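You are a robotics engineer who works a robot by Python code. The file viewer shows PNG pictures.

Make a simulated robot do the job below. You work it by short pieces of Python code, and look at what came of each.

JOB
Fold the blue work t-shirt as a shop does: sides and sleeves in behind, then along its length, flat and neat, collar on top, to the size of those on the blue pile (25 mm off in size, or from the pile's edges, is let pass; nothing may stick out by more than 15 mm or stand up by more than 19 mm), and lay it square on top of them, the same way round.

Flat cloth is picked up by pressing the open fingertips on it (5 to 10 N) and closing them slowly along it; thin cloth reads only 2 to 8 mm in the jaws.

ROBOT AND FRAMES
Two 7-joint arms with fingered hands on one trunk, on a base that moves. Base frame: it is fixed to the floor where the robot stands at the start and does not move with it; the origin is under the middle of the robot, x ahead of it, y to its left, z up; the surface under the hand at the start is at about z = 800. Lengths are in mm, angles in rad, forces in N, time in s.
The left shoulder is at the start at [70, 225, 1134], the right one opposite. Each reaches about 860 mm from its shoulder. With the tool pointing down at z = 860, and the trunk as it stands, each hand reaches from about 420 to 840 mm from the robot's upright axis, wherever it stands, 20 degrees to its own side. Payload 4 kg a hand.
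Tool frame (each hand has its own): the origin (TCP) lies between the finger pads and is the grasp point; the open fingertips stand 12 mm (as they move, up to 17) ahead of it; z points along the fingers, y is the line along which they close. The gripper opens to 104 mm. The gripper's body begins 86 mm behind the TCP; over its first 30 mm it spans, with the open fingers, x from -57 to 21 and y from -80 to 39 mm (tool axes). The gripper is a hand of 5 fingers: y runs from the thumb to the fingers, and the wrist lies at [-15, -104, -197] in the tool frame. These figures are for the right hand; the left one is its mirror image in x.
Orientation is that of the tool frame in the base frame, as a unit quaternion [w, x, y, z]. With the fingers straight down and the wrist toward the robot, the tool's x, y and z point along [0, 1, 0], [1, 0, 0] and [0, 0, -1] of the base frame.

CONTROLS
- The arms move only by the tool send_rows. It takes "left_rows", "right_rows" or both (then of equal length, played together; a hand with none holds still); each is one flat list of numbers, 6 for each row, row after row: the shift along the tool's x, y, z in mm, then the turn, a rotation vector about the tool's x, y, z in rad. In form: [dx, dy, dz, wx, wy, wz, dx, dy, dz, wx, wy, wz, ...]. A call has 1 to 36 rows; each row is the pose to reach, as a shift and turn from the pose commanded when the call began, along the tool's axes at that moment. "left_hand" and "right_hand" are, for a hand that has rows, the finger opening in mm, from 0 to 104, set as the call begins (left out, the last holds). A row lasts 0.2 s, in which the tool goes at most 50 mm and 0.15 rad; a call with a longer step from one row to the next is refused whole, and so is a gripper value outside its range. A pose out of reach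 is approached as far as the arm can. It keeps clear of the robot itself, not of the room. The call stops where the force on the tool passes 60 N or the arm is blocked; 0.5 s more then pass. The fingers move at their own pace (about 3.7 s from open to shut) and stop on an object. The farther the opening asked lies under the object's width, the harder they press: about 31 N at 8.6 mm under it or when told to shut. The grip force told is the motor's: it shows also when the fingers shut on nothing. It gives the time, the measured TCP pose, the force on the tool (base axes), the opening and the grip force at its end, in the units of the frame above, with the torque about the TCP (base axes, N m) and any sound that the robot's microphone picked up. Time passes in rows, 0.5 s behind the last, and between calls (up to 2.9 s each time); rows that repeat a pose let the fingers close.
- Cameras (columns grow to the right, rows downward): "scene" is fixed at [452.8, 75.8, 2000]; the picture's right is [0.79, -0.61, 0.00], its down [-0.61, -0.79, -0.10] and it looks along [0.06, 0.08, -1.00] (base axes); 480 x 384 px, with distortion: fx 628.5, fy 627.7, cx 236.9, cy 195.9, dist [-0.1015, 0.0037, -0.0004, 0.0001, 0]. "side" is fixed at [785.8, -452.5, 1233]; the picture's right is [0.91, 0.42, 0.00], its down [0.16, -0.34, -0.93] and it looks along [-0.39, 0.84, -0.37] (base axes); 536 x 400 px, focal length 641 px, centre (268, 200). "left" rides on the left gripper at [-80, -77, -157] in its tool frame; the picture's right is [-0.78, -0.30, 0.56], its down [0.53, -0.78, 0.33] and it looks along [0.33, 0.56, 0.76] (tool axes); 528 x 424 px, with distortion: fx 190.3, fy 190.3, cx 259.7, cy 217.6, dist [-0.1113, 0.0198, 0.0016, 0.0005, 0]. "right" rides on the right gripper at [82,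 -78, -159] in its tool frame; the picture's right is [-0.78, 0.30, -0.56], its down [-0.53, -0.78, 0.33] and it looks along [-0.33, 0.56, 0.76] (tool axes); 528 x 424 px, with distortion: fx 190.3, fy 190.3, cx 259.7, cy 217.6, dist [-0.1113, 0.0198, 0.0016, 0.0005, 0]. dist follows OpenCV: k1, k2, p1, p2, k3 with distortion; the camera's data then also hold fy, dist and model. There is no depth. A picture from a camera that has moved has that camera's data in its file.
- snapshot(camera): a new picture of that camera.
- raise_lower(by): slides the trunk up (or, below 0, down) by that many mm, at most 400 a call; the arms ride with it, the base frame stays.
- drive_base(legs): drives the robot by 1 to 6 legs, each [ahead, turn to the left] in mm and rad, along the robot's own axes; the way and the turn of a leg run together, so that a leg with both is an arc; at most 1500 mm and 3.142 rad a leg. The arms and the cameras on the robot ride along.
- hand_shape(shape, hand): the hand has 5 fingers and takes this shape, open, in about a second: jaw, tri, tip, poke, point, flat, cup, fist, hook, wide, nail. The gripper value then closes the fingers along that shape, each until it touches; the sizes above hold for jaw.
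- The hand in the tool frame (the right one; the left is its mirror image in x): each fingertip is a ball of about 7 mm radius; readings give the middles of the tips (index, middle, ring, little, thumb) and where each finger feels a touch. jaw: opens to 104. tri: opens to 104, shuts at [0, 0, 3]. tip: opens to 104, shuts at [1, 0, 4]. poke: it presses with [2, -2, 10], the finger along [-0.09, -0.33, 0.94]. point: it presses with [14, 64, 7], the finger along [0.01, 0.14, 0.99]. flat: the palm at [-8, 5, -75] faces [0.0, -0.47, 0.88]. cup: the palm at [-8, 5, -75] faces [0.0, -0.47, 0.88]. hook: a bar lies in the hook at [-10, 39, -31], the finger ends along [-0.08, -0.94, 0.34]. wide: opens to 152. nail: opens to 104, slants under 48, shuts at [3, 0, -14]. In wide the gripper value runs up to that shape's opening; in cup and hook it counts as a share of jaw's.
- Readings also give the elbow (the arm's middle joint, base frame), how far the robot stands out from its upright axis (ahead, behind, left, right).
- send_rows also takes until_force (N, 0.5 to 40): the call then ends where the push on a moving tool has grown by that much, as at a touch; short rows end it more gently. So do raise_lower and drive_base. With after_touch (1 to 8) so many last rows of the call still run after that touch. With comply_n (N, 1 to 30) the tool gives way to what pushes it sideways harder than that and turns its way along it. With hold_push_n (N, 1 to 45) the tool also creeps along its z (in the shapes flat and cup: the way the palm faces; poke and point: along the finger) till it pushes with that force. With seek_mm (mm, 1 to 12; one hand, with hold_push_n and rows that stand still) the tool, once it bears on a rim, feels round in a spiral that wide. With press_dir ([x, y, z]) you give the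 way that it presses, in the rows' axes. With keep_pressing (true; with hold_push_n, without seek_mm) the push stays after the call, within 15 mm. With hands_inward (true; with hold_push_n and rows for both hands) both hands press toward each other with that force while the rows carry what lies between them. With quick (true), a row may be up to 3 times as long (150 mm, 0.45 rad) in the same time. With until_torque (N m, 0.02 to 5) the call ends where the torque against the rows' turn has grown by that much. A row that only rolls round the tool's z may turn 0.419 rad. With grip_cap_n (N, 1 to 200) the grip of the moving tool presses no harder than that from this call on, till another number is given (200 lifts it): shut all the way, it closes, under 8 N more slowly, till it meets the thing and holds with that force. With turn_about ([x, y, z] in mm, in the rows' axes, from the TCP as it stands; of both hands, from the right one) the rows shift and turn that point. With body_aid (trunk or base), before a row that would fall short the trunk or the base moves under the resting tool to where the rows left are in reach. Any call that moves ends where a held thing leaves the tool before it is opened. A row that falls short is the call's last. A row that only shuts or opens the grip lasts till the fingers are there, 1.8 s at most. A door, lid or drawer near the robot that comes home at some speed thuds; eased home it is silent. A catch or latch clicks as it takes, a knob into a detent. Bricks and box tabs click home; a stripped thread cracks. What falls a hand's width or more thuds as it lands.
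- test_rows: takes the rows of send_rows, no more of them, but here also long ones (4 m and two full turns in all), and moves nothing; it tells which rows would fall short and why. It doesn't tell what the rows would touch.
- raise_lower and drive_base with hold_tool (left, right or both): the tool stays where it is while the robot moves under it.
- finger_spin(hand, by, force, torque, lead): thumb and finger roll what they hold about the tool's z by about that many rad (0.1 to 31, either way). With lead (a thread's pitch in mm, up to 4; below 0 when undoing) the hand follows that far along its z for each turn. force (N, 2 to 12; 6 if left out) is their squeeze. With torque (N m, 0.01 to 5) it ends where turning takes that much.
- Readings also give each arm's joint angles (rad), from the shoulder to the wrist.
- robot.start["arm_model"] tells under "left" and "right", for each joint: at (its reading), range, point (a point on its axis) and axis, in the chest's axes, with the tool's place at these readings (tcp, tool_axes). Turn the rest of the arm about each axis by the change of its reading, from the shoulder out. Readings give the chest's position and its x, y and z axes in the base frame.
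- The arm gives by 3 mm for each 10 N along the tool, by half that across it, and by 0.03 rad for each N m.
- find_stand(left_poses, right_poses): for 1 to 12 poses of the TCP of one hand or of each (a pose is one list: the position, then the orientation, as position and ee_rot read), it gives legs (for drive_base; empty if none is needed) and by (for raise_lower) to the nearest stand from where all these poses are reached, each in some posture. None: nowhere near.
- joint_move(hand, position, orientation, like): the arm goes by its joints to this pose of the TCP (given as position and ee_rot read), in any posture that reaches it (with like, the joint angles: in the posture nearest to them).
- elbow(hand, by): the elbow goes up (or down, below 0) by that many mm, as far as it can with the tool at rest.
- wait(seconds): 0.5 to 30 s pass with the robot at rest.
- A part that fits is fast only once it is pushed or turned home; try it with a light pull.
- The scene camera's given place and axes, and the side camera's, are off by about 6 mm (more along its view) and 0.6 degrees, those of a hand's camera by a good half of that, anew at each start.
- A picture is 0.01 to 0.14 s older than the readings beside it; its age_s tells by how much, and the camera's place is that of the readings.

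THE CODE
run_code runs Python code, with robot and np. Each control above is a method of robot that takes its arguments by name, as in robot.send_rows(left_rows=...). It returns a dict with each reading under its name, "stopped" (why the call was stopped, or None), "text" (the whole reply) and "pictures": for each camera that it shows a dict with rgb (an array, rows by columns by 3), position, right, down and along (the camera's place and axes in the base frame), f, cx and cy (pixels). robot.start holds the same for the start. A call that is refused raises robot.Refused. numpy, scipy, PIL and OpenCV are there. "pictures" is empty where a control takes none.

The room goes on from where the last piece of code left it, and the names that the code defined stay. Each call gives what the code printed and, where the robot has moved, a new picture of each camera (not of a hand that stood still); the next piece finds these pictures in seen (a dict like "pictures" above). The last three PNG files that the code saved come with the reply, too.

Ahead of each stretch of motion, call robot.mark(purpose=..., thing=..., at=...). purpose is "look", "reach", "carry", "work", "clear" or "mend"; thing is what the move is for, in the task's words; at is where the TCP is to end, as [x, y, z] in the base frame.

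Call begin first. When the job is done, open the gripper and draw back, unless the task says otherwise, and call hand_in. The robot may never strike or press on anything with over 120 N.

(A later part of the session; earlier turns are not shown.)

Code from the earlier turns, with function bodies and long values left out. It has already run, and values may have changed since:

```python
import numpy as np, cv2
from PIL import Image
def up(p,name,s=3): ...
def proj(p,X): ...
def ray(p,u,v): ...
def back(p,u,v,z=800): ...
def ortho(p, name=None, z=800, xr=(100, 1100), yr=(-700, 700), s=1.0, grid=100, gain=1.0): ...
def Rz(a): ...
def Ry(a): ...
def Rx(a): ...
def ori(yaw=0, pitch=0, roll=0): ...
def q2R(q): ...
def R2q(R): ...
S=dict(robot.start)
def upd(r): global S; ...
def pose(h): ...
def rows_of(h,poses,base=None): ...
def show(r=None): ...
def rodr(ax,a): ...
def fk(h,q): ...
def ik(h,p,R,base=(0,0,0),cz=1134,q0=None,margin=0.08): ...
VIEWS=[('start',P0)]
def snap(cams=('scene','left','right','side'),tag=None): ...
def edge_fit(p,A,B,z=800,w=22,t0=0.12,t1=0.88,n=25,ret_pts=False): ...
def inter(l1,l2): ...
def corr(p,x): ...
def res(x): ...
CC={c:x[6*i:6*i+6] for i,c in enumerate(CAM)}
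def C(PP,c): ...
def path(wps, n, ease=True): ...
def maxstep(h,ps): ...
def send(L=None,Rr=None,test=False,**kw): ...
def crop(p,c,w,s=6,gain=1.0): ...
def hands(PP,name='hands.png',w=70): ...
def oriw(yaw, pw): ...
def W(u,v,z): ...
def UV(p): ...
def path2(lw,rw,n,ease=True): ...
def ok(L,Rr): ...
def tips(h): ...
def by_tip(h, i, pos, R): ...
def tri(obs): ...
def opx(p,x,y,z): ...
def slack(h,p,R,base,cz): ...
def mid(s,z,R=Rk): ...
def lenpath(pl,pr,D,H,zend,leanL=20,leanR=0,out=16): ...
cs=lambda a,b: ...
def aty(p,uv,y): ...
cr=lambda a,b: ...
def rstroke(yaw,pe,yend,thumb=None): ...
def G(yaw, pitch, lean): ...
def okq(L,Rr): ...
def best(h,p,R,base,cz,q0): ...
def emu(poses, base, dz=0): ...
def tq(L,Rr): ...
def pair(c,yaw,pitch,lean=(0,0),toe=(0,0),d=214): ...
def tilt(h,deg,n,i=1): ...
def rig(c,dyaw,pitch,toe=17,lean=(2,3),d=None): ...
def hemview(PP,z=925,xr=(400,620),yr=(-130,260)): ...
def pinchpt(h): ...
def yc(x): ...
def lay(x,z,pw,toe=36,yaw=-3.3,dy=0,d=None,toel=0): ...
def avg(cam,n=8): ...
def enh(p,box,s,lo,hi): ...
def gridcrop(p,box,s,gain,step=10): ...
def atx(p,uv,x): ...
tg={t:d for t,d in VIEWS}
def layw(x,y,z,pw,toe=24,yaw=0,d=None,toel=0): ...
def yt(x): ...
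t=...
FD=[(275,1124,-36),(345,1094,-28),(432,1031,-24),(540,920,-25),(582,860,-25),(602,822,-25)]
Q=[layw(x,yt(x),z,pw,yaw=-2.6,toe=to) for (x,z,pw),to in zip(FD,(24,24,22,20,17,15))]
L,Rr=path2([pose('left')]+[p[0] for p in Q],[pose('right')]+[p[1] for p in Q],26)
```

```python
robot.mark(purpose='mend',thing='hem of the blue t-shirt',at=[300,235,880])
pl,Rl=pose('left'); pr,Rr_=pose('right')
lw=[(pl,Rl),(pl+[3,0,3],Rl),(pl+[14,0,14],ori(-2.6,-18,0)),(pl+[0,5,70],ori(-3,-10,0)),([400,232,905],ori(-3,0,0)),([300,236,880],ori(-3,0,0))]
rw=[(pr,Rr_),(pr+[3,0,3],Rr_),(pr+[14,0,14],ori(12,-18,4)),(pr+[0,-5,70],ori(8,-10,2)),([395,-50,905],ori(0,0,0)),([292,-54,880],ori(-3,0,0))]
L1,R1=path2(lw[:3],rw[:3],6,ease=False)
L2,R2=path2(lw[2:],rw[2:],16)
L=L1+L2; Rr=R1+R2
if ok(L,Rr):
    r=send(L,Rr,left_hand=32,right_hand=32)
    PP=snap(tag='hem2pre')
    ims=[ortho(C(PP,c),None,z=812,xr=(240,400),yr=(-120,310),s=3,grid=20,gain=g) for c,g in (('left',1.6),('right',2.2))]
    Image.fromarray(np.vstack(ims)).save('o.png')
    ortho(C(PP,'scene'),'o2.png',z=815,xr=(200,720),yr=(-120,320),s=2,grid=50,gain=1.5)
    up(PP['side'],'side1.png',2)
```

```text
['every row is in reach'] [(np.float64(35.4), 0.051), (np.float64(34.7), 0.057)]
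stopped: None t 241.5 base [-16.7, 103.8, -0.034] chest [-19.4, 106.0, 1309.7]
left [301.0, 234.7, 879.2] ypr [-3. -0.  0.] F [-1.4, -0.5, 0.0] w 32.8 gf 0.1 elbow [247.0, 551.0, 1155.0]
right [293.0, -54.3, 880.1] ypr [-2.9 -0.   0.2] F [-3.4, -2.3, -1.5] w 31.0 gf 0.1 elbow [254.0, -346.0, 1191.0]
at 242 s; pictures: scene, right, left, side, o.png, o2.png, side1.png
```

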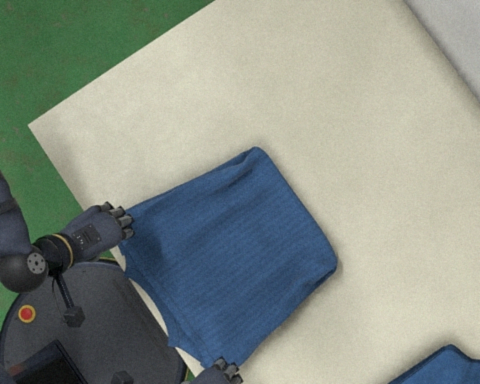

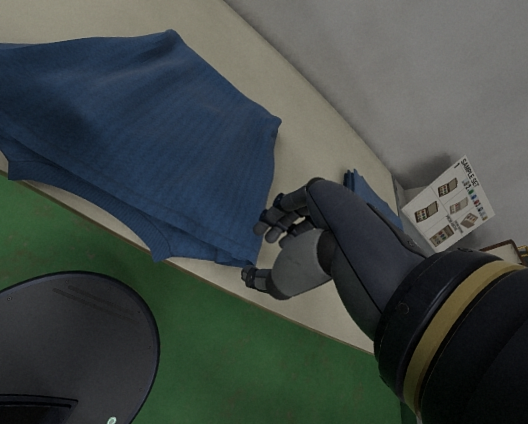

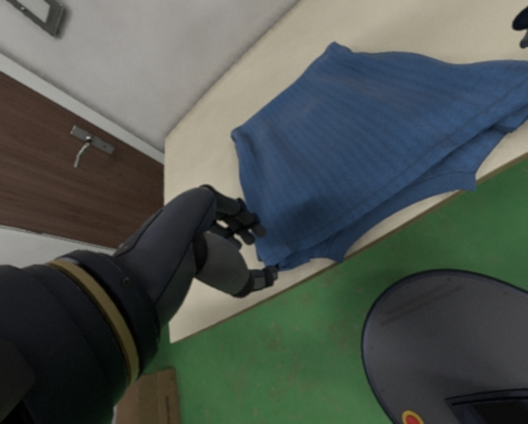

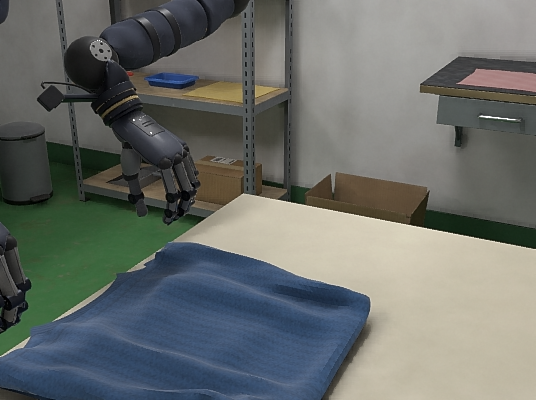

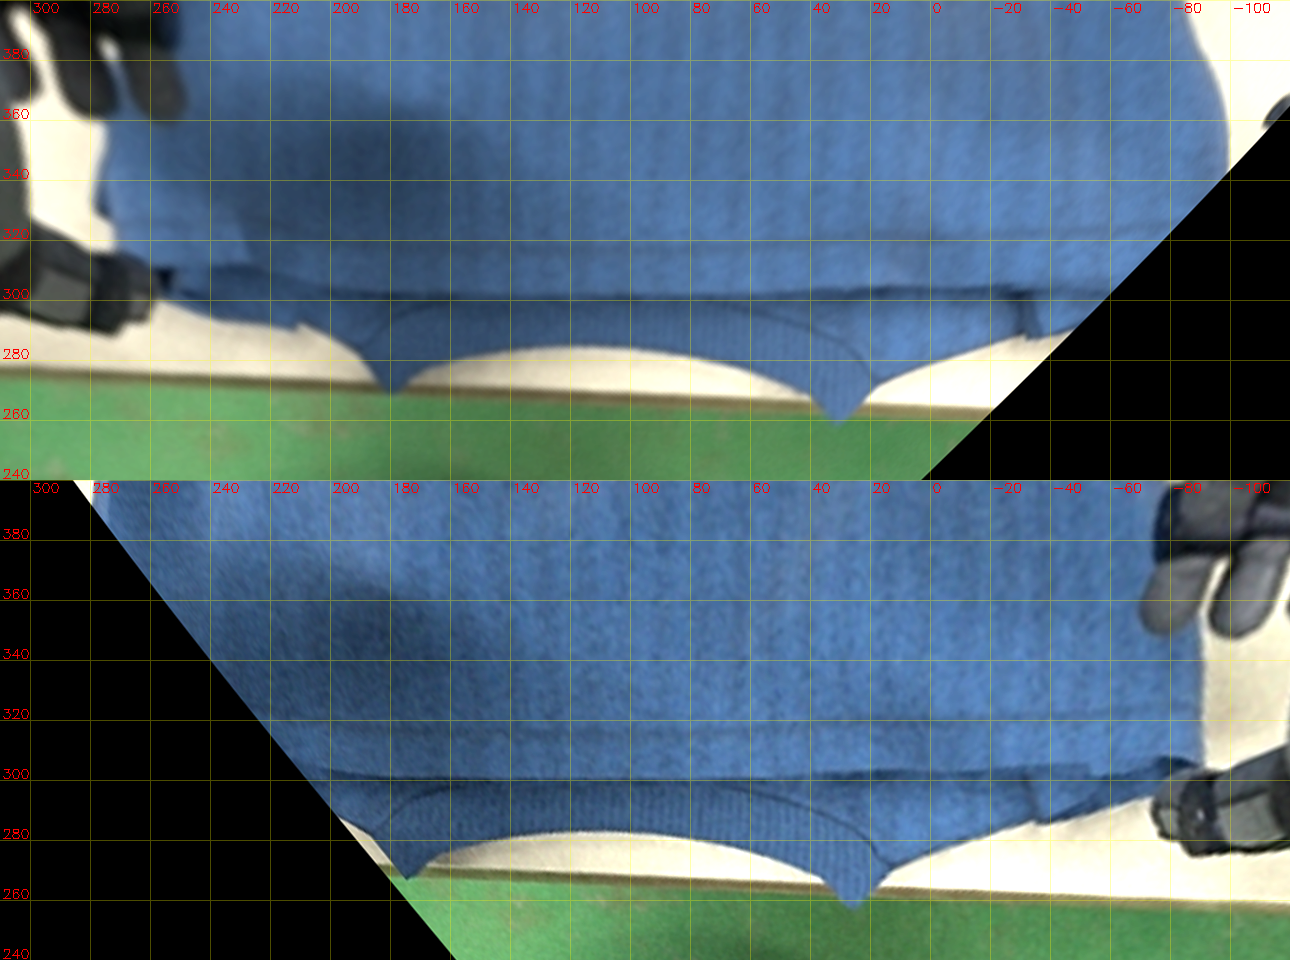

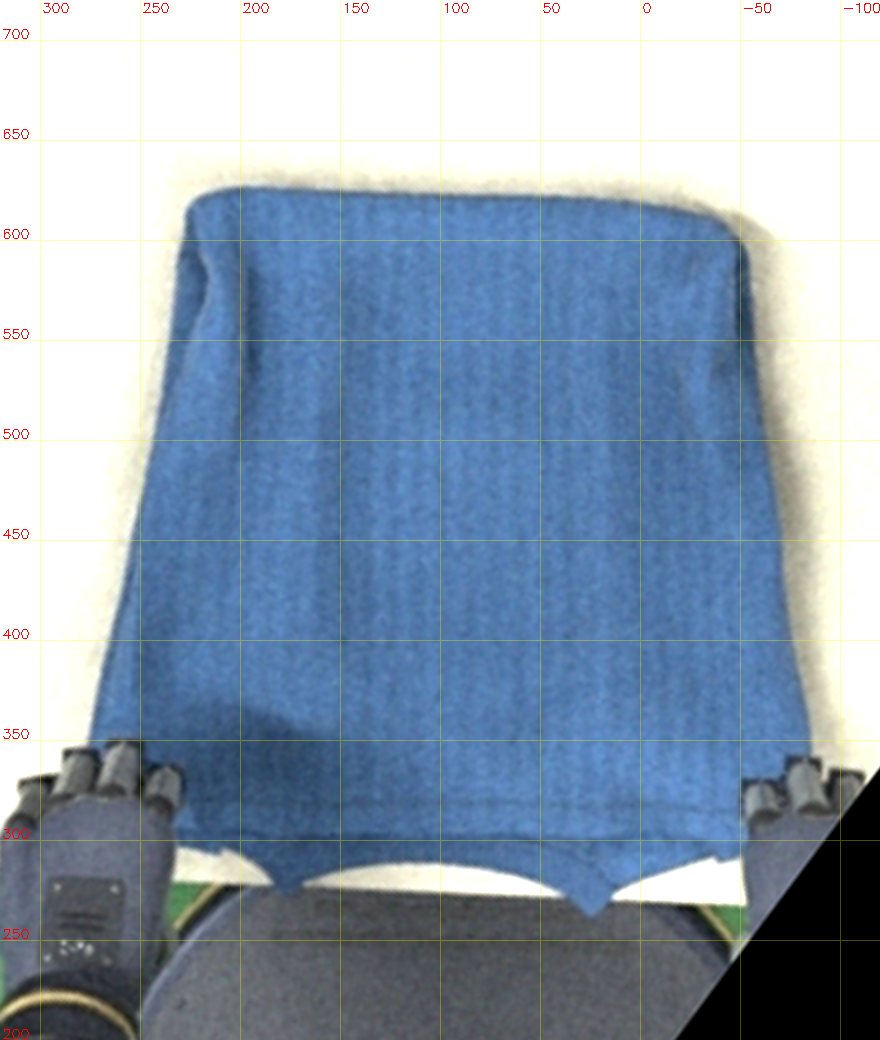

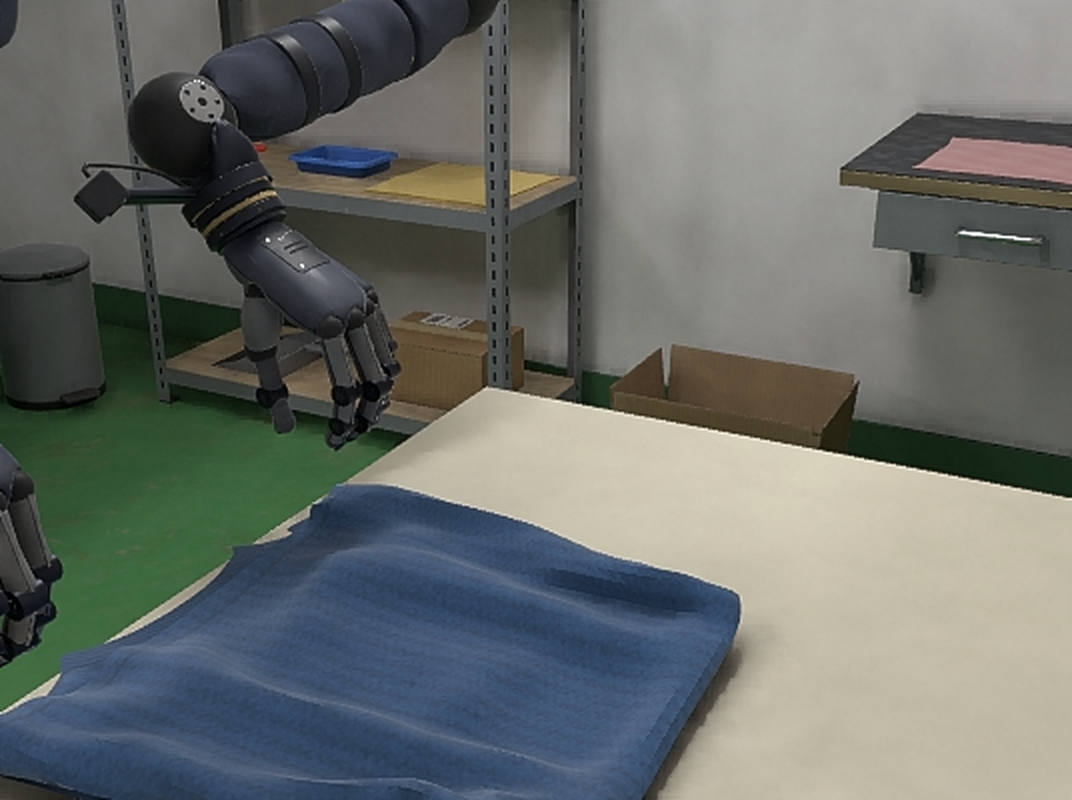

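```python
la=avg('left',6); ra=avg('right',6); sa=avg('side',4)
Image.fromarray(np.hstack([gridcrop(la,(240,205,360,295),7,2.2),gridcrop(ra,(150,205,270,295),7,3.0)])).save('x.png')
Image.fromarray(gridcrop(sa,(0,225,240,400),6,1.7)).save('s.png')
lc=corr(la,CC['left']); rc=corr(ra,CC['right']); sd=corr(sa,CC['side']); sc=C(PP,'scene')
print(lc['position'],rc['position'])
```

```text
left noise 2.5
right noise 2.73
side noise 0.55
[ 215.90357846  156.04846779 1042.39235241] [ 220.00936864   30.14329183 1035.97955431]
at 242 s; pictures: x.png, s.png
```

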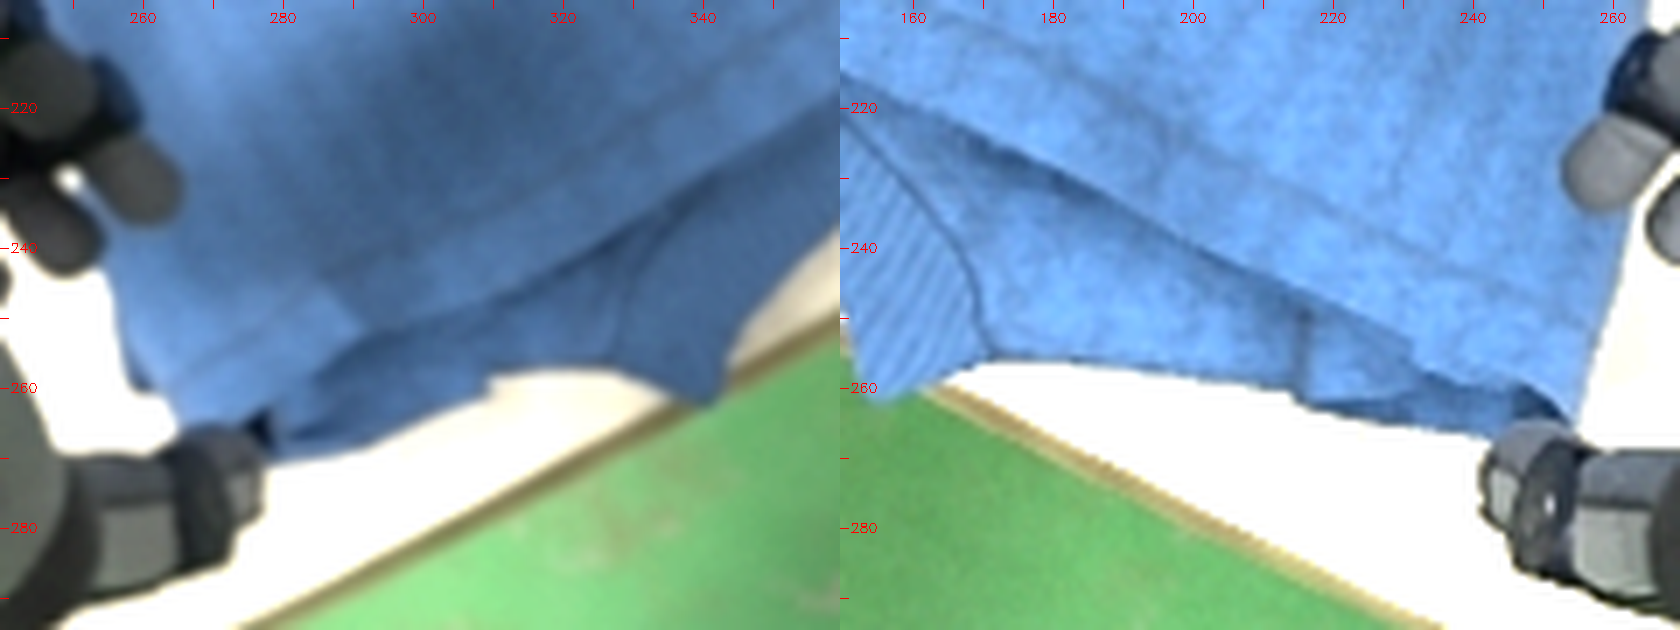

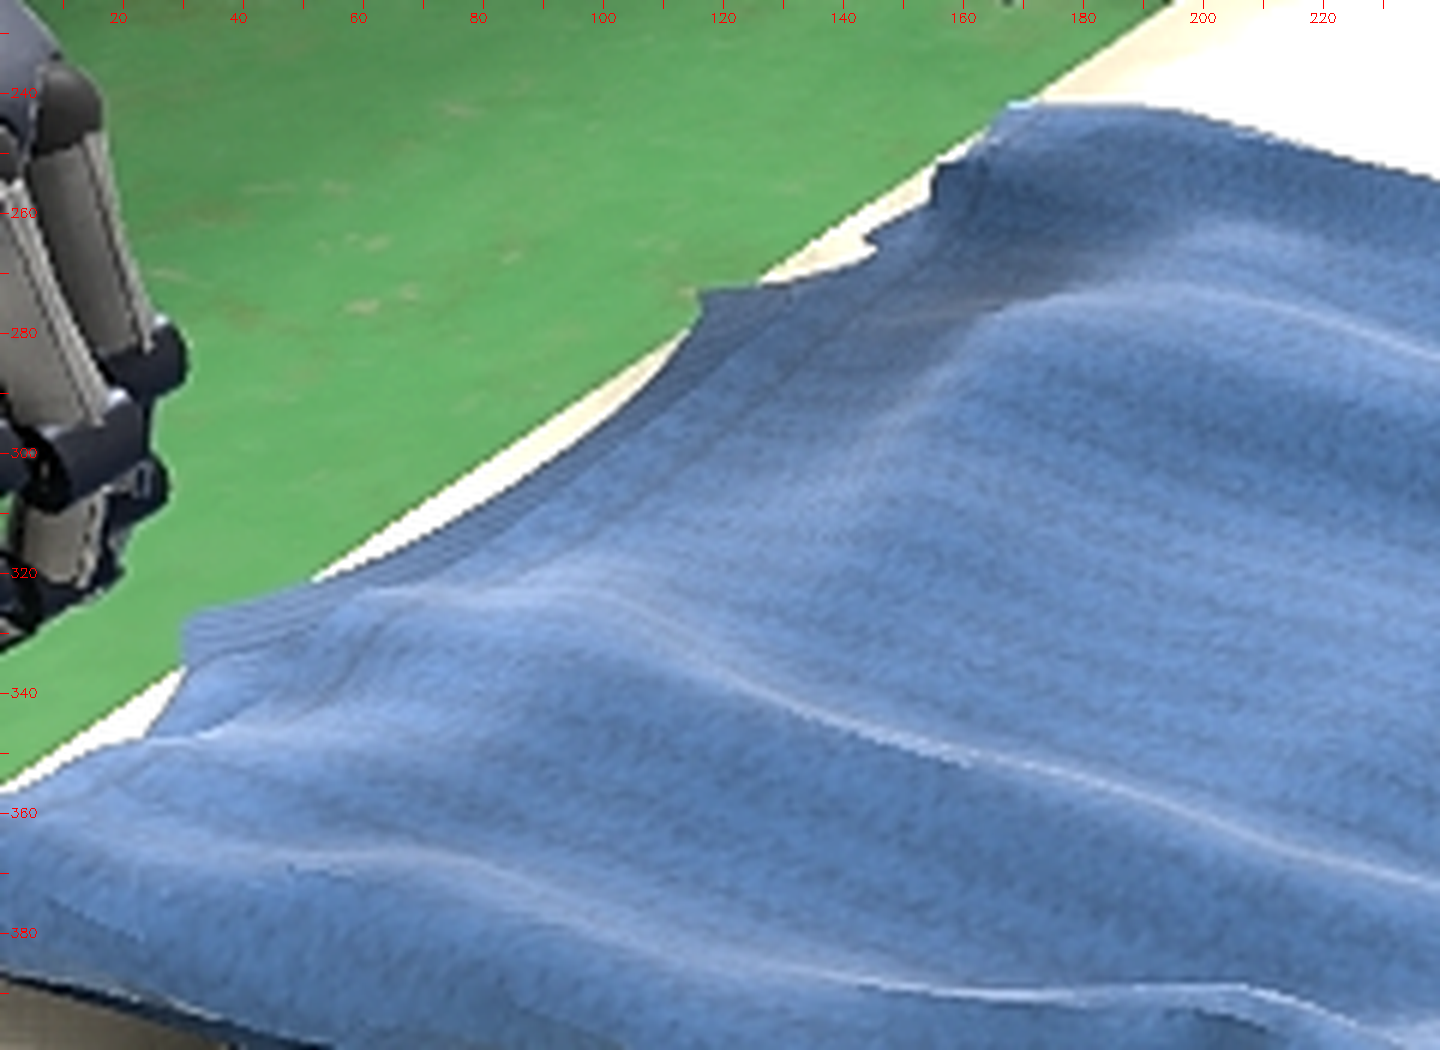

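```python
print('L flap corner',tri([(lc,(309.5,261.5)),(sd,(143.5,264))]))
print('L flap mid',tri([(lc,(283,270)),(sd,(155,252))]))
print('L base corner',tri([(lc,(265,266)),(sd,(168,241.5))]))
print('L collar pt',tri([(lc,(340.5,262.5)),(sd,(116.5,273))]))
def px(c,X): return np.round(proj(c,X),1)
# right side: left cam vs right cam vs scene, from the ortho pictures at z=812/815
def ptz(c,x,y,z): return tuple(proj(c,[x,y,z]))
print('R flap corner',tri([(lc,ptz(lc,286.5,-33,812)),(rc,ptz(rc,285.5,-35,812)),(sc,ptz(sc,289,-38,815))]))
print('R base edge',tri([(lc,ptz(lc,303,-30,812)),(rc,ptz(rc,303.5,-32,812))]))
s0=C(tg['fdlaid'] if 'fdlaid' in tg else VIEWS[-2][1],'scene')
for z in (810,820,830): print(z,np.round(back(rc,255,264,z)),np.round(back(rc,247,259.5,z)),np.round(back(rc,240,266.5,z)),'scene (before release)',np.round(back(s0,*ptz(s0,293,-86,815),z)))
```

```text
L flap corner (array([291.3, 213.6, 805.1]), [0.1, 0.1])
L flap mid (array([294.5, 244.9, 813.3]), [4.2, 4.2])
L base corner (array([307.4, 260.5, 826.3]), [4.3, 4.3])
L collar pt (array([270.3, 180.6, 802.6]), [1.2, 1.2])
R flap corner (array([287.8, -38. , 805.5]), [0.6, 1.2, 0.9])
R base edge (array([304.6, -32.9, 808.5]), [0.2, 0.2])
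810 [308. -92. 810.] [308. -78. 810.] [295. -71. 810.] scene (before release) [292. -87. 810.]
820 [304. -86. 820.] [304. -73. 820.] [292. -67. 820.] scene (before release) [294. -85. 820.]
830 [300. -81. 830.] [301. -68. 830.] [289. -62. 830.] scene (before release) [295. -84. 830.]
at 242 s; pictures: none, as the robot has not moved
```

```python
robot.mark(purpose='mend',thing='hem of the blue t-shirt',at=[321,248,827])
Rl=ori(-3,35,0); Rr_=ori(-3,35,0)
al=by_tip('left',4,[283,249,808.5],Rl); ar=by_tip('right',4,[280,-66,808.5],Rr_)
print(al[0],ar[0])
lw=[pose('left'),(al[0]+[-6,-3,25],ori(-3,28,0)),al]; rw=[pose('right'),(ar[0]+[-6,3,25],ori(-3,28,0)),ar]
L,Rr=path2(lw,rw,10)
if ok(L,Rr):
    r=send(L,Rr)
    PP=snap(tag='hem2down'); hands(PP,w=60)
    print(tips('left'),tips('right'))
    Image.fromarray(crop(PP['side'],(150,260),70,6,1.6)).save('s.png')
```

```text
[301.43208239 248.23428996 824.34651467] [297.5089099  -67.31815202 824.57577524]
['every row is in reach'] [(np.float64(11.5), 0.077), (np.float64(11.5), 0.077)]
stopped: None t 244.1 base [-16.7, 103.8, -0.034] chest [-19.8, 106.0, 1309.5]
left [300.2, 247.9, 825.1] ypr [-2.9 35.1 -0.1] F [-0.6, 0.7, 2.0] w 33.1 gf 0.1 elbow [181.0, 532.0, 1080.0]
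right [295.9, -67.7, 825.2] ypr [-2.9 34.6 -0. ] F [-1.0, -2.7, 2.3] w 31.0 gf 0.0 elbow [163.0, -333.0, 1085.0]
[[321.9 241.1 834.3]
 [322.  258.1 834.9]
 [319.8 275.3 838.8]
 [317.2 289.8 849.8]
 [281.8 248.6 809.2]] [[ 317.4  -63.3  835.3]
 [ 317.2  -80.1  835.1]
 [ 314.5  -95.4  839.1]
 [ 307.3 -110.2  850.6]
 [ 278.9  -66.7  810.3]]
at 244 s; pictures: scene, right, left, side, hands.png, s.png
```

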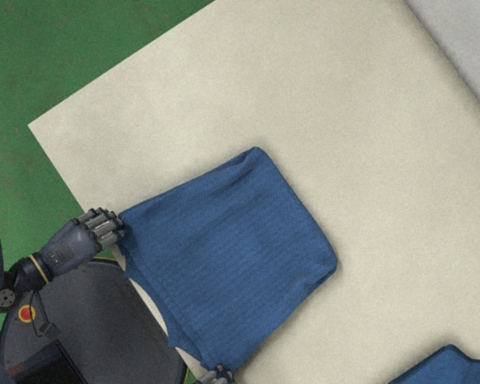

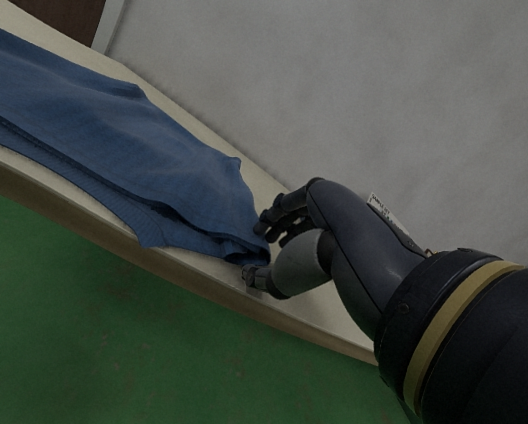

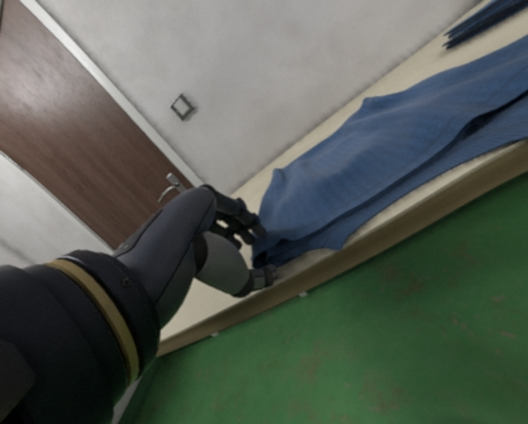

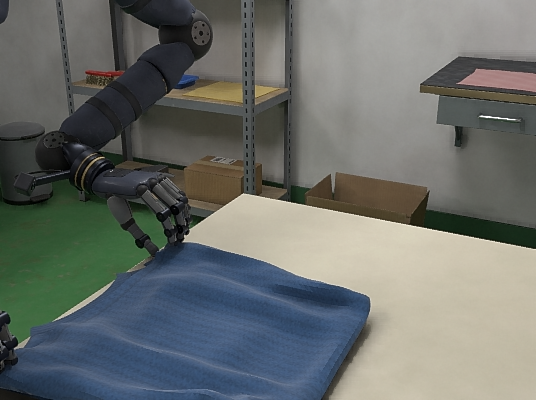

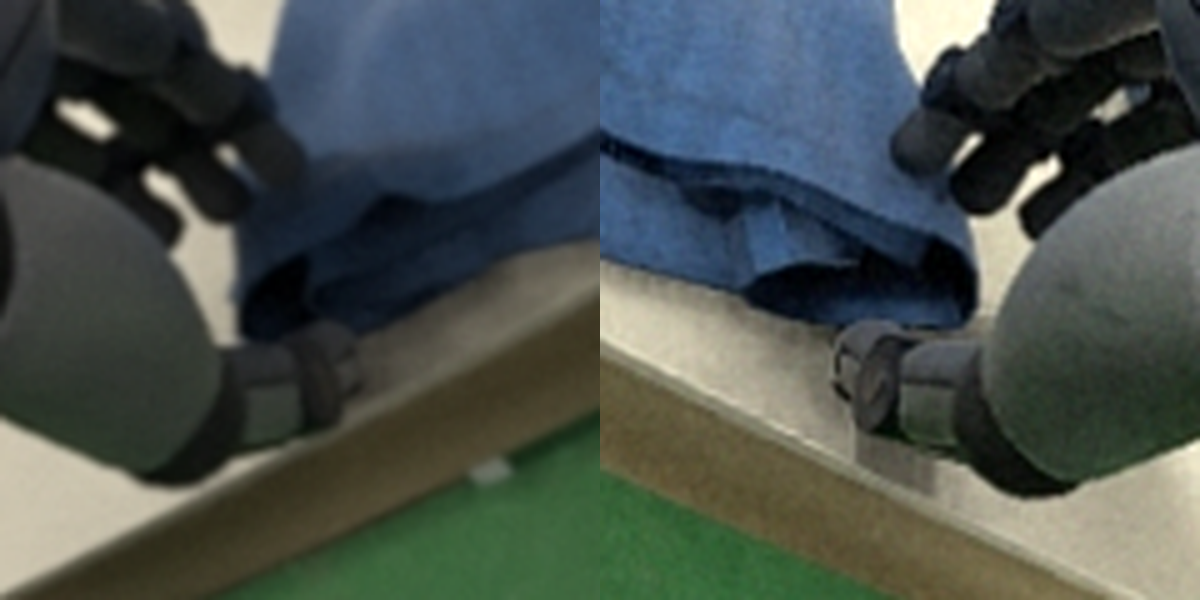

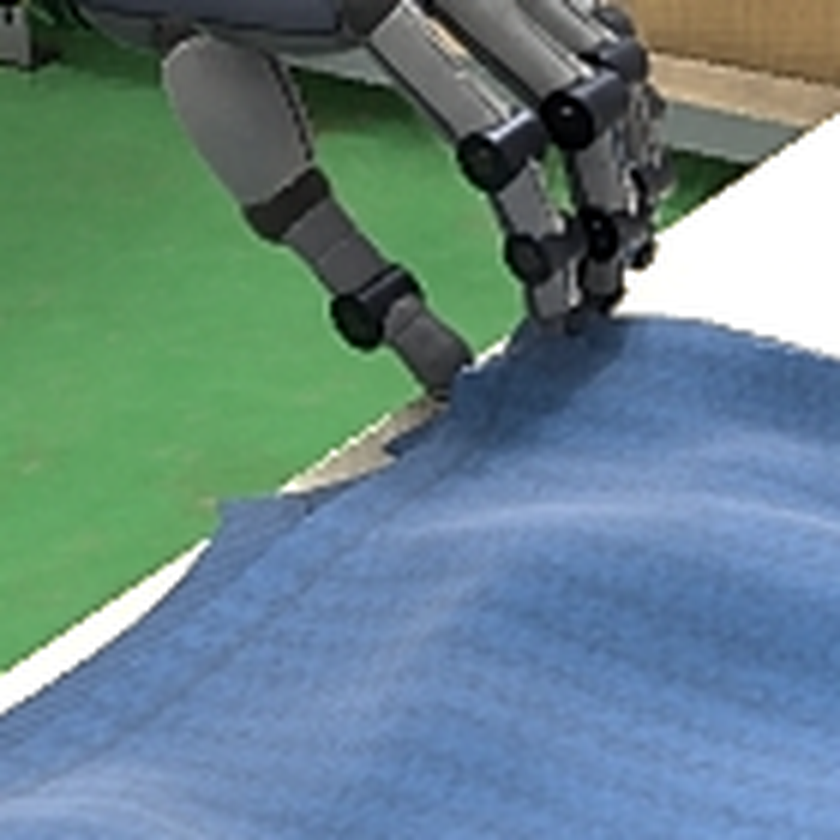

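```python
pl,Rl=pose('left'); pr,Rr_=pose('right')
fr=[0.25,0.5,0.72,0.88,1,1,1,1]
L=[(pl+np.array([21,-1,2.0])*a,Rl) for a in fr]; Rr=[(pr+np.array([22,0,-0.5])*a,Rr_) for a in fr]
r=send(L,Rr,left_hand=0,right_hand=0)
pl,Rl=pose('left'); pr,Rr_=pose('right')
L,Rr=path2([(pl,Rl),(pl+[4,0,25],ori(-3,33,0)),(pl+[18,-1,65],ori(-3,28,0))],[(pr,Rr_),(pr+[4,0,25],ori(-3,33,0)),(pr+[18,1,67],ori(-3,28,0))],8)
if ok(L,Rr):
    r=send(L,Rr)
    PP=snap(tag='hem2lift'); hands(PP,w=90)
    Image.fromarray(gridcrop(PP['side'],(0,150,300,400),4,1.6)).save('s.png')
```

```text
stopped: None t 246.2 base [-16.6, 103.8, -0.034] chest [-19.6, 106.0, 1309.4]
left [322.1, 247.1, 826.2] ypr [-2.9 35.  -0. ] F [-0.5, 2.0, -0.9] w 0.0 gf 30.6 elbow [188.0, 533.0, 1084.0]
right [318.5, -67.7, 824.4] ypr [-2.9 34.6 -0. ] F [-0.4, -3.2, 2.0] w 0.0 gf 30.7 elbow [170.0, -333.0, 1090.0]
['every row is in reach'] [(np.float64(10.4), 0.021), (np.float64(10.7), 0.021)]
stopped: None t 248.6 base [-16.6, 103.8, -0.034] chest [-19.4, 106.0, 1309.9]
left [340.4, 246.5, 890.9] ypr [-3.  28.1  0.1] F [0.6, -0.8, -1.6] w 0.0 gf 30.3 elbow [203.0, 559.0, 1122.0]
right [336.4, -67.0, 891.5] ypr [-2.9 28.4 -0. ] F [-2.0, -0.1, -0.3] w 0.0 gf 31.6 elbow [184.0, -359.0, 1130.0]
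at 250 s; pictures: scene, right, left, side, hands.png, s.png
```

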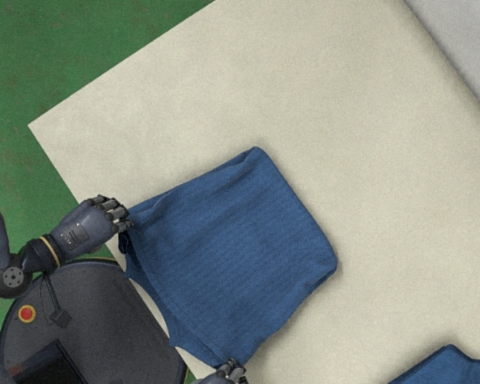

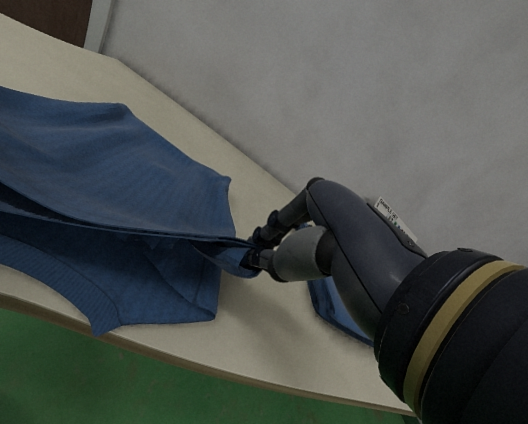

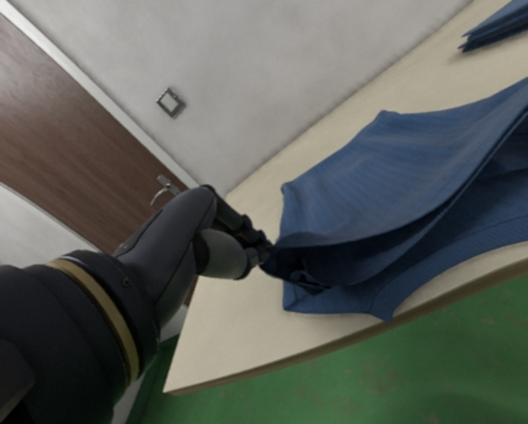

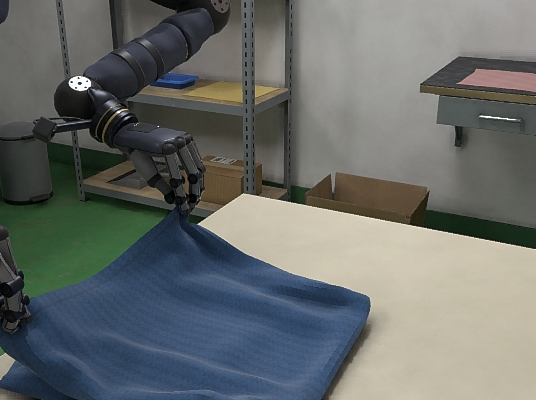

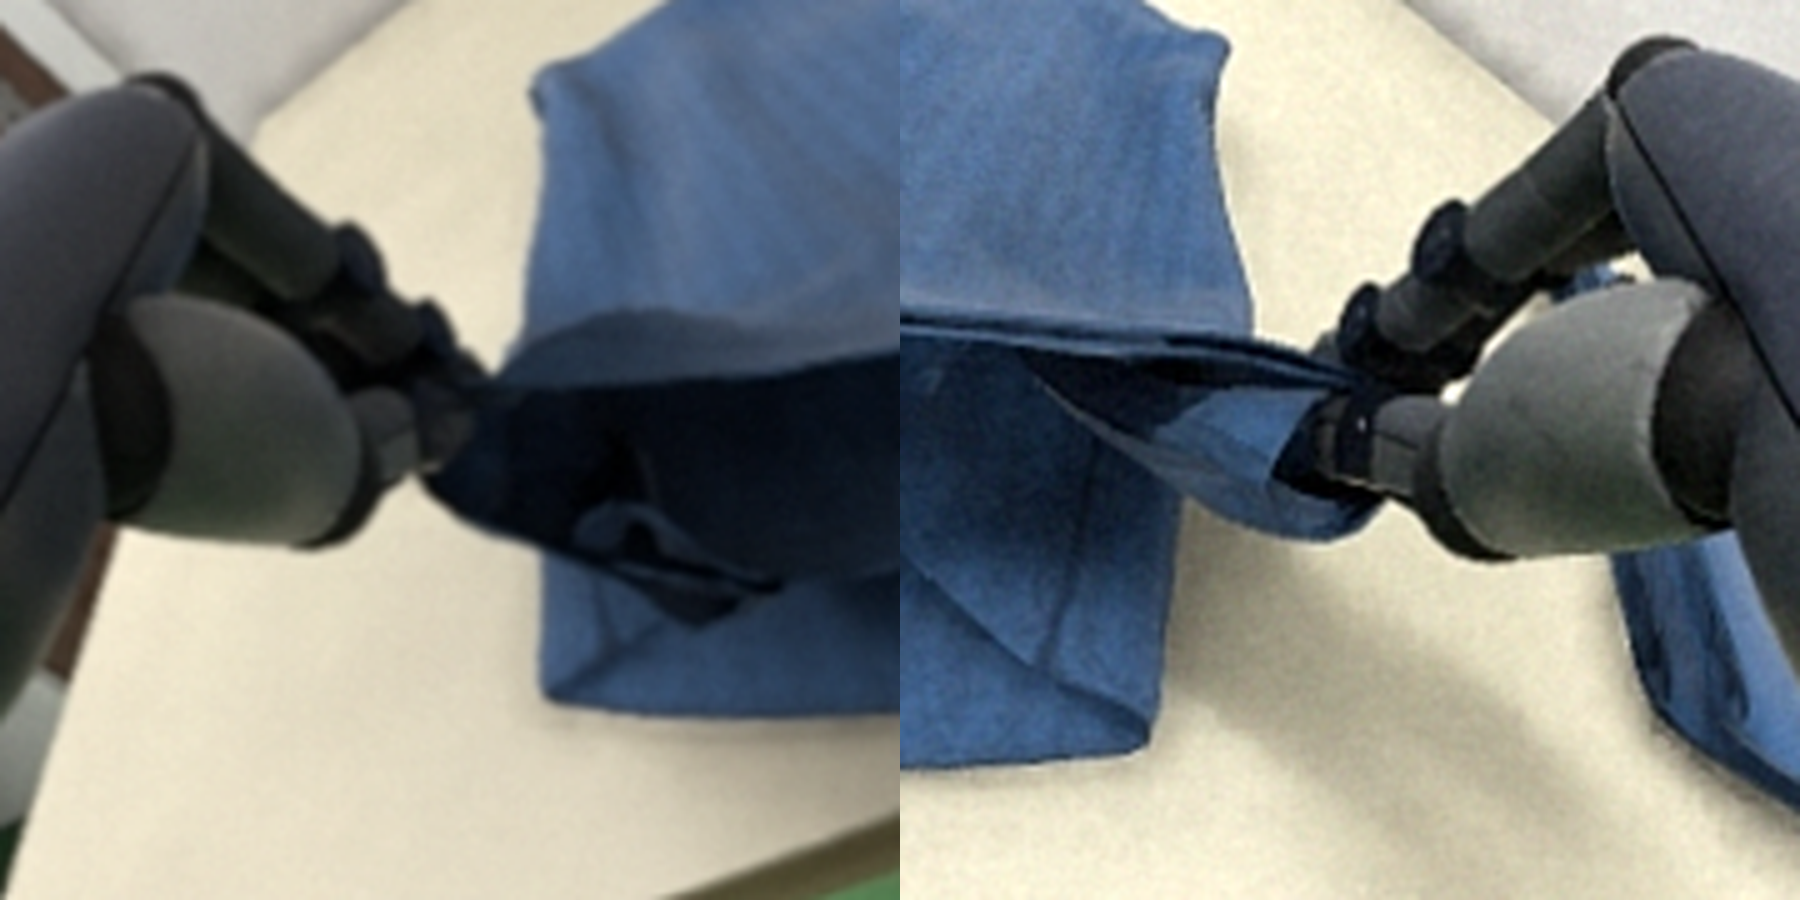

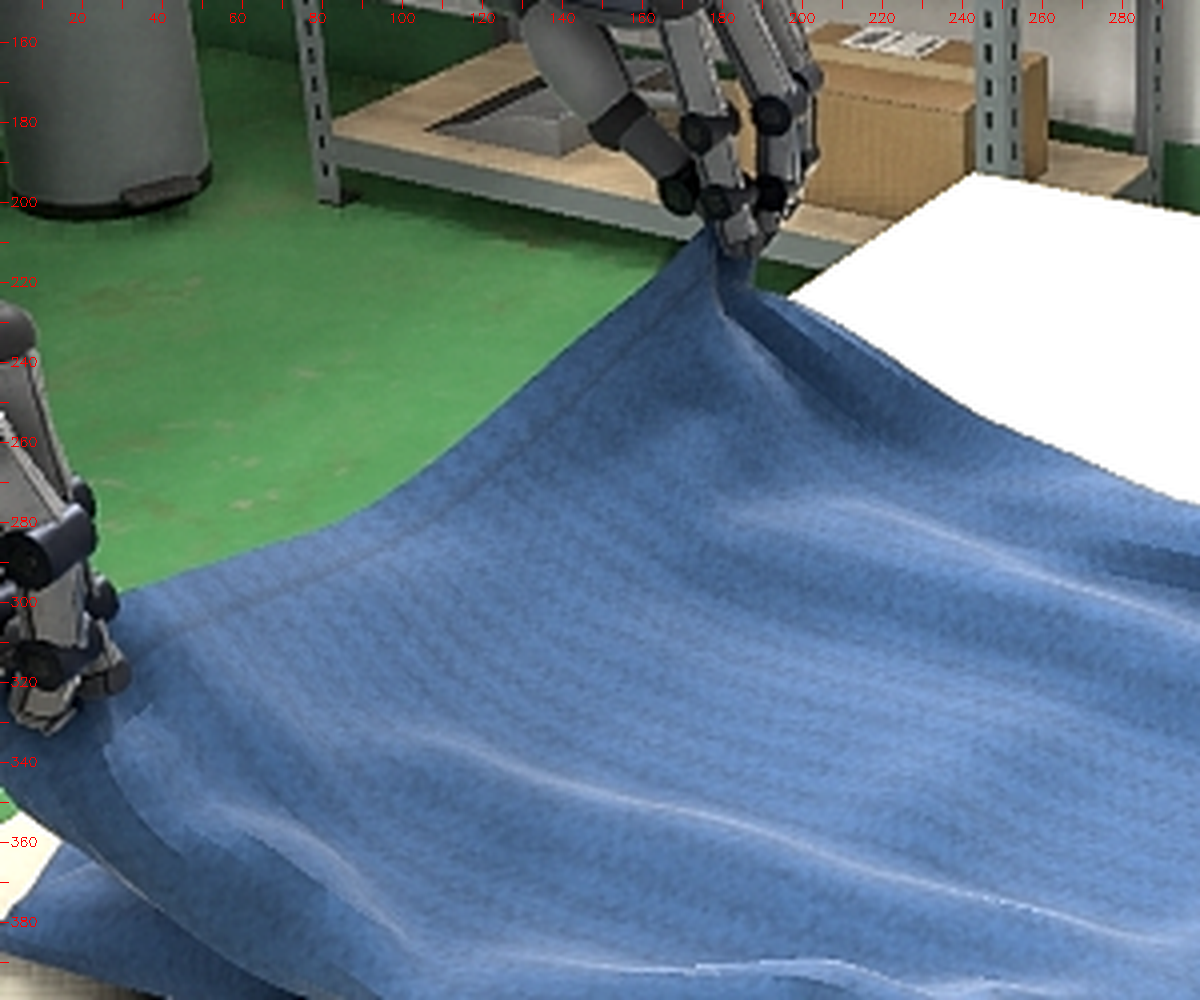

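```python
robot.mark(purpose='mend',thing='hem of the blue t-shirt',at=[940,222,825])
pl,Rl=pose('left'); pr,Rr_=pose('right'); d2=np.linalg.norm(pl-pr); cy=(pl+pr)/2; print(d2,cy)
def hp(x,z,p,d=d2+8,yaw=-2.6):
    c=np.array([x,cy[1]-0.045*(x-cy[0])*0.6,z]); e=Rz(yaw)@np.array([0,1,0.])
    return (c+e*d/2,ori(yaw,p,0)),(c-e*d/2,ori(yaw,p,0))
Q=[hp(400,990,20),hp(490,1055,12),hp(570,1070,10)]
Q2=[hp(775,1040,12),hp(860,950,18),hp(915,865,22),hp(936,828,24)]
print(tq([q[0] for q in Q]+emu([q[0] for q in Q2],(188,97,-1.95)),[q[1] for q in Q]+emu([q[1] for q in Q2],(188,97,-1.95))))
L,Rr=path2([pose('left')]+[q[0] for q in Q],[pose('right')]+[q[1] for q in Q],16)
if ok(L,Rr):
    r=send(L,Rr)
    PP=snap(tag='open1')
    up(PP['side'],'s.png',2)
    ortho(C(PP,'scene'),'o2.png',z=808,xr=(230,720),yr=(-120,320),s=2,grid=50,gain=1.5)
```

```text
313.52609141824223 [338.4   89.75 891.2 ]
['every row is in reach']
['every row is in reach'] [(np.float64(25.4), 0.031), (np.float64(25.6), 0.031)]
stopped: None t 254.3 base [-16.6, 103.8, -0.034] chest [-19.9, 106.1, 1309.9]
left [577.2, 244.3, 1070.4] ypr [-2.6 10.   0.1] F [-0.6, 1.3, -0.7] w 0.0 gf 30.9 elbow [303.0, 543.0, 1253.0]
right [563.3, -76.7, 1068.8] ypr [-2.7  9.6 -0.3] F [-2.0, -1.8, 0.9] w 0.0 gf 30.5 elbow [273.0, -354.0, 1262.0]
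at 255 s; pictures: scene, right, left, side, s.png, o2.png
```

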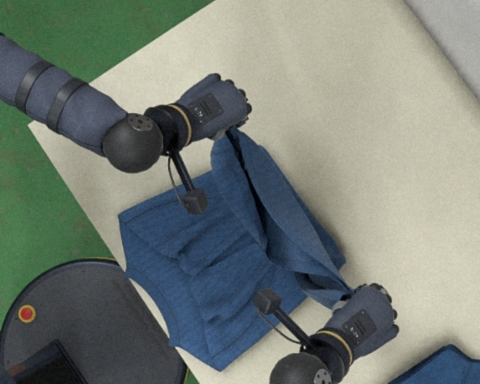

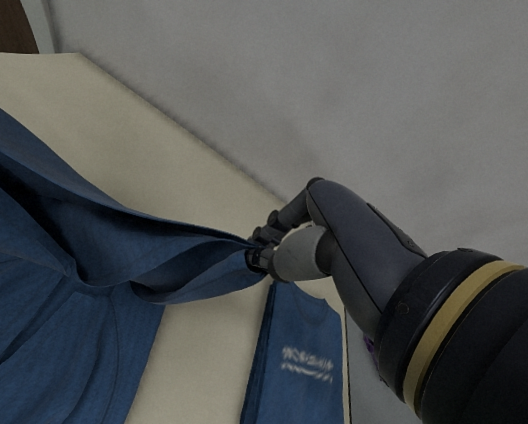

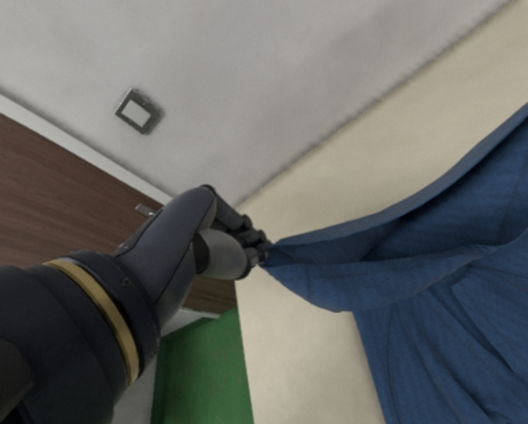

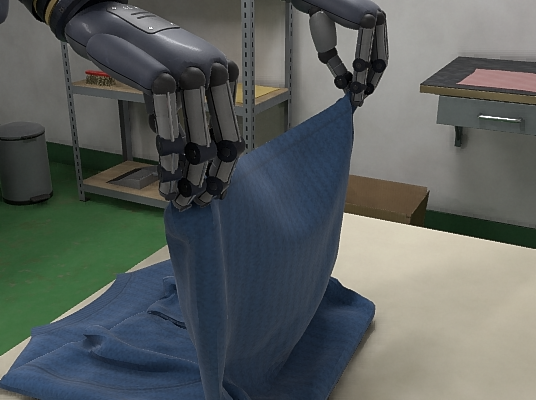

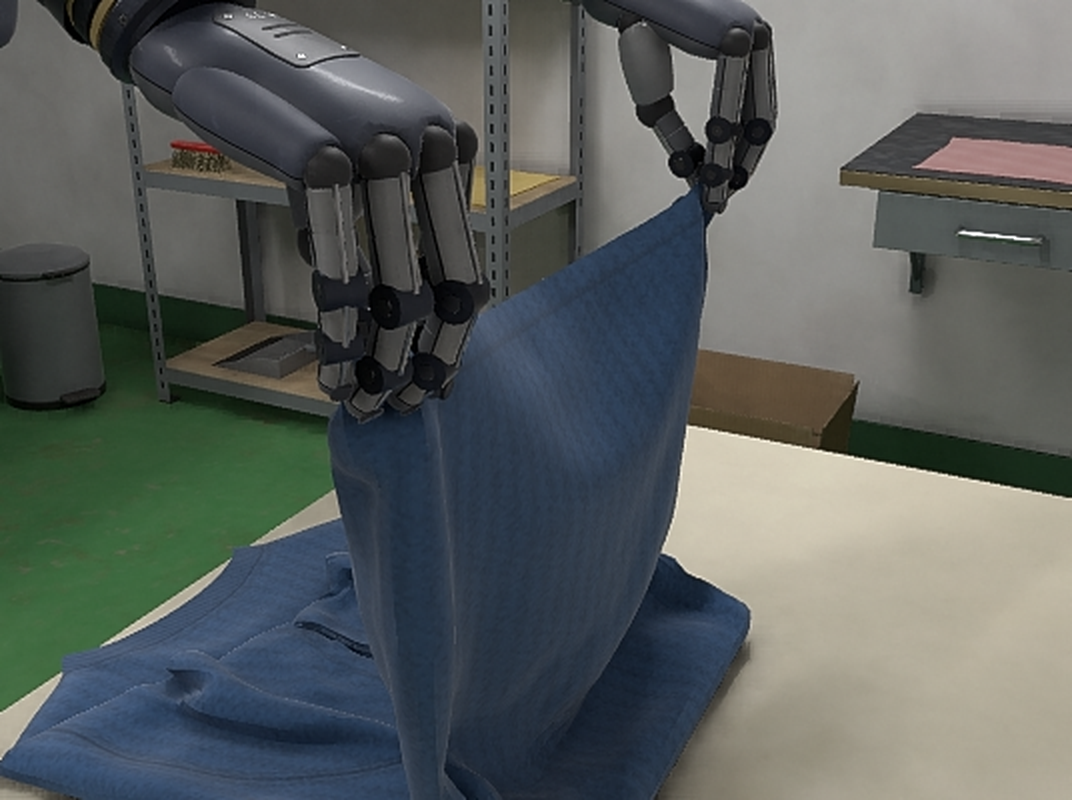

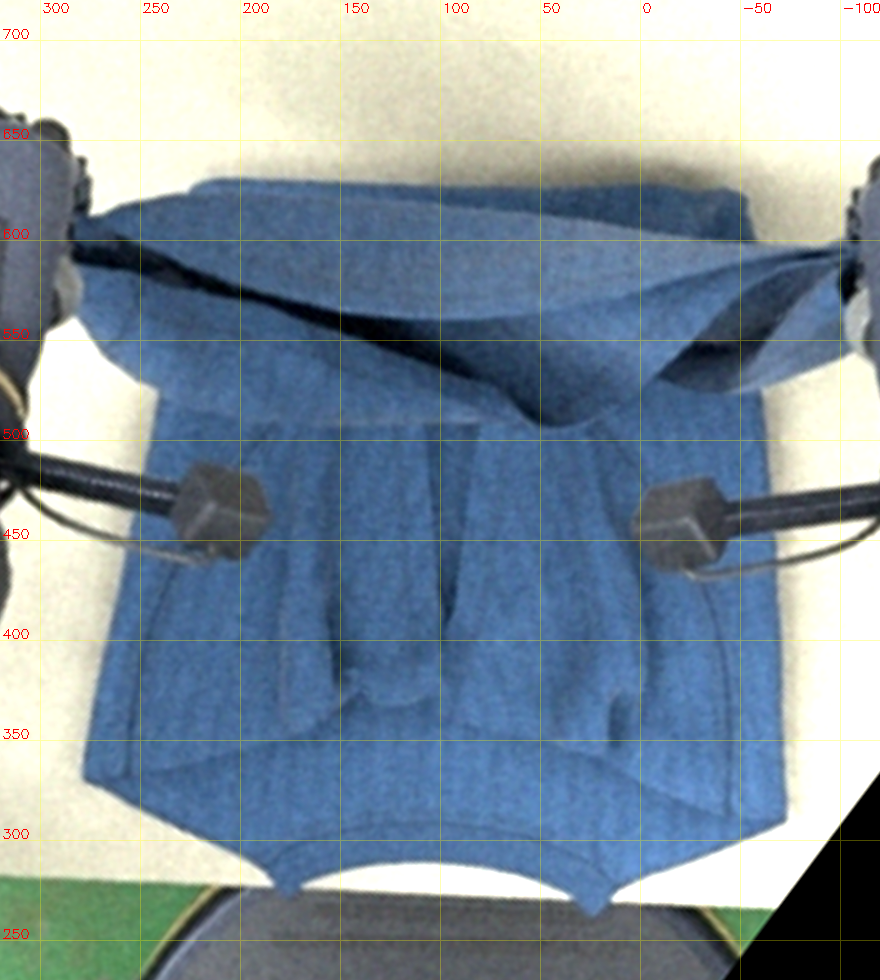

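```python
r=upd(robot.drive_base(legs=[[205,0]])); show(r)
Q2=[hp(850,1000,15),hp(905,900,20),hp(928,850,23),hp(936,828,24)]
L,Rr=path2([pose('left')]+[q[0] for q in Q2],[pose('right')]+[q[1] for q in Q2],18)
if ok(L,Rr):
    r=send(L,Rr)
    PP=snap(tag='open2')
    up(PP['side'],'s.png',2)
    ortho(C(PP,'scene'),'o2.png',z=808,xr=(230,1000),yr=(-140,340),s=1.6,grid=50,gain=1.5)
```

```text
stopped: None t 257.6 base [183.3, 101.3, -0.034] chest [184.8, 99.2, 1309.9]
left [781.5, 238.8, 1070.8] ypr [-2.4  9.8 -0.2] F [0.1, 0.1, -0.3] w 0.0 gf 30.9 elbow [506.0, 538.0, 1253.0]
right [769.0, -83.3, 1068.7] ypr [-2.7  9.7 -0.2] F [-0.9, 0.7, -0.5] w 0.0 gf 31.0 elbow [478.0, -360.0, 1262.0]
['every row is in reach'] [(np.float64(20.8), 0.017), (np.float64(20.8), 0.017)]
stopped: None t 262.0 base [183.3, 101.3, -0.034] chest [185.6, 99.3, 1309.0]
left [944.1, 234.3, 827.4] ypr [-2.9 24.3  0.2] F [-0.3, -0.6, -1.2] w 0.0 gf 30.9 elbow [524.0, 377.0, 1115.0]
right [928.8, -86.5, 827.6] ypr [-2.3 23.7 -0.1] F [-3.1, -1.7, -0.6] w 0.0 gf 31.1 elbow [508.0, -207.0, 1121.0]
at 263 s; pictures: scene, right, left, side, s.png, o2.png
```

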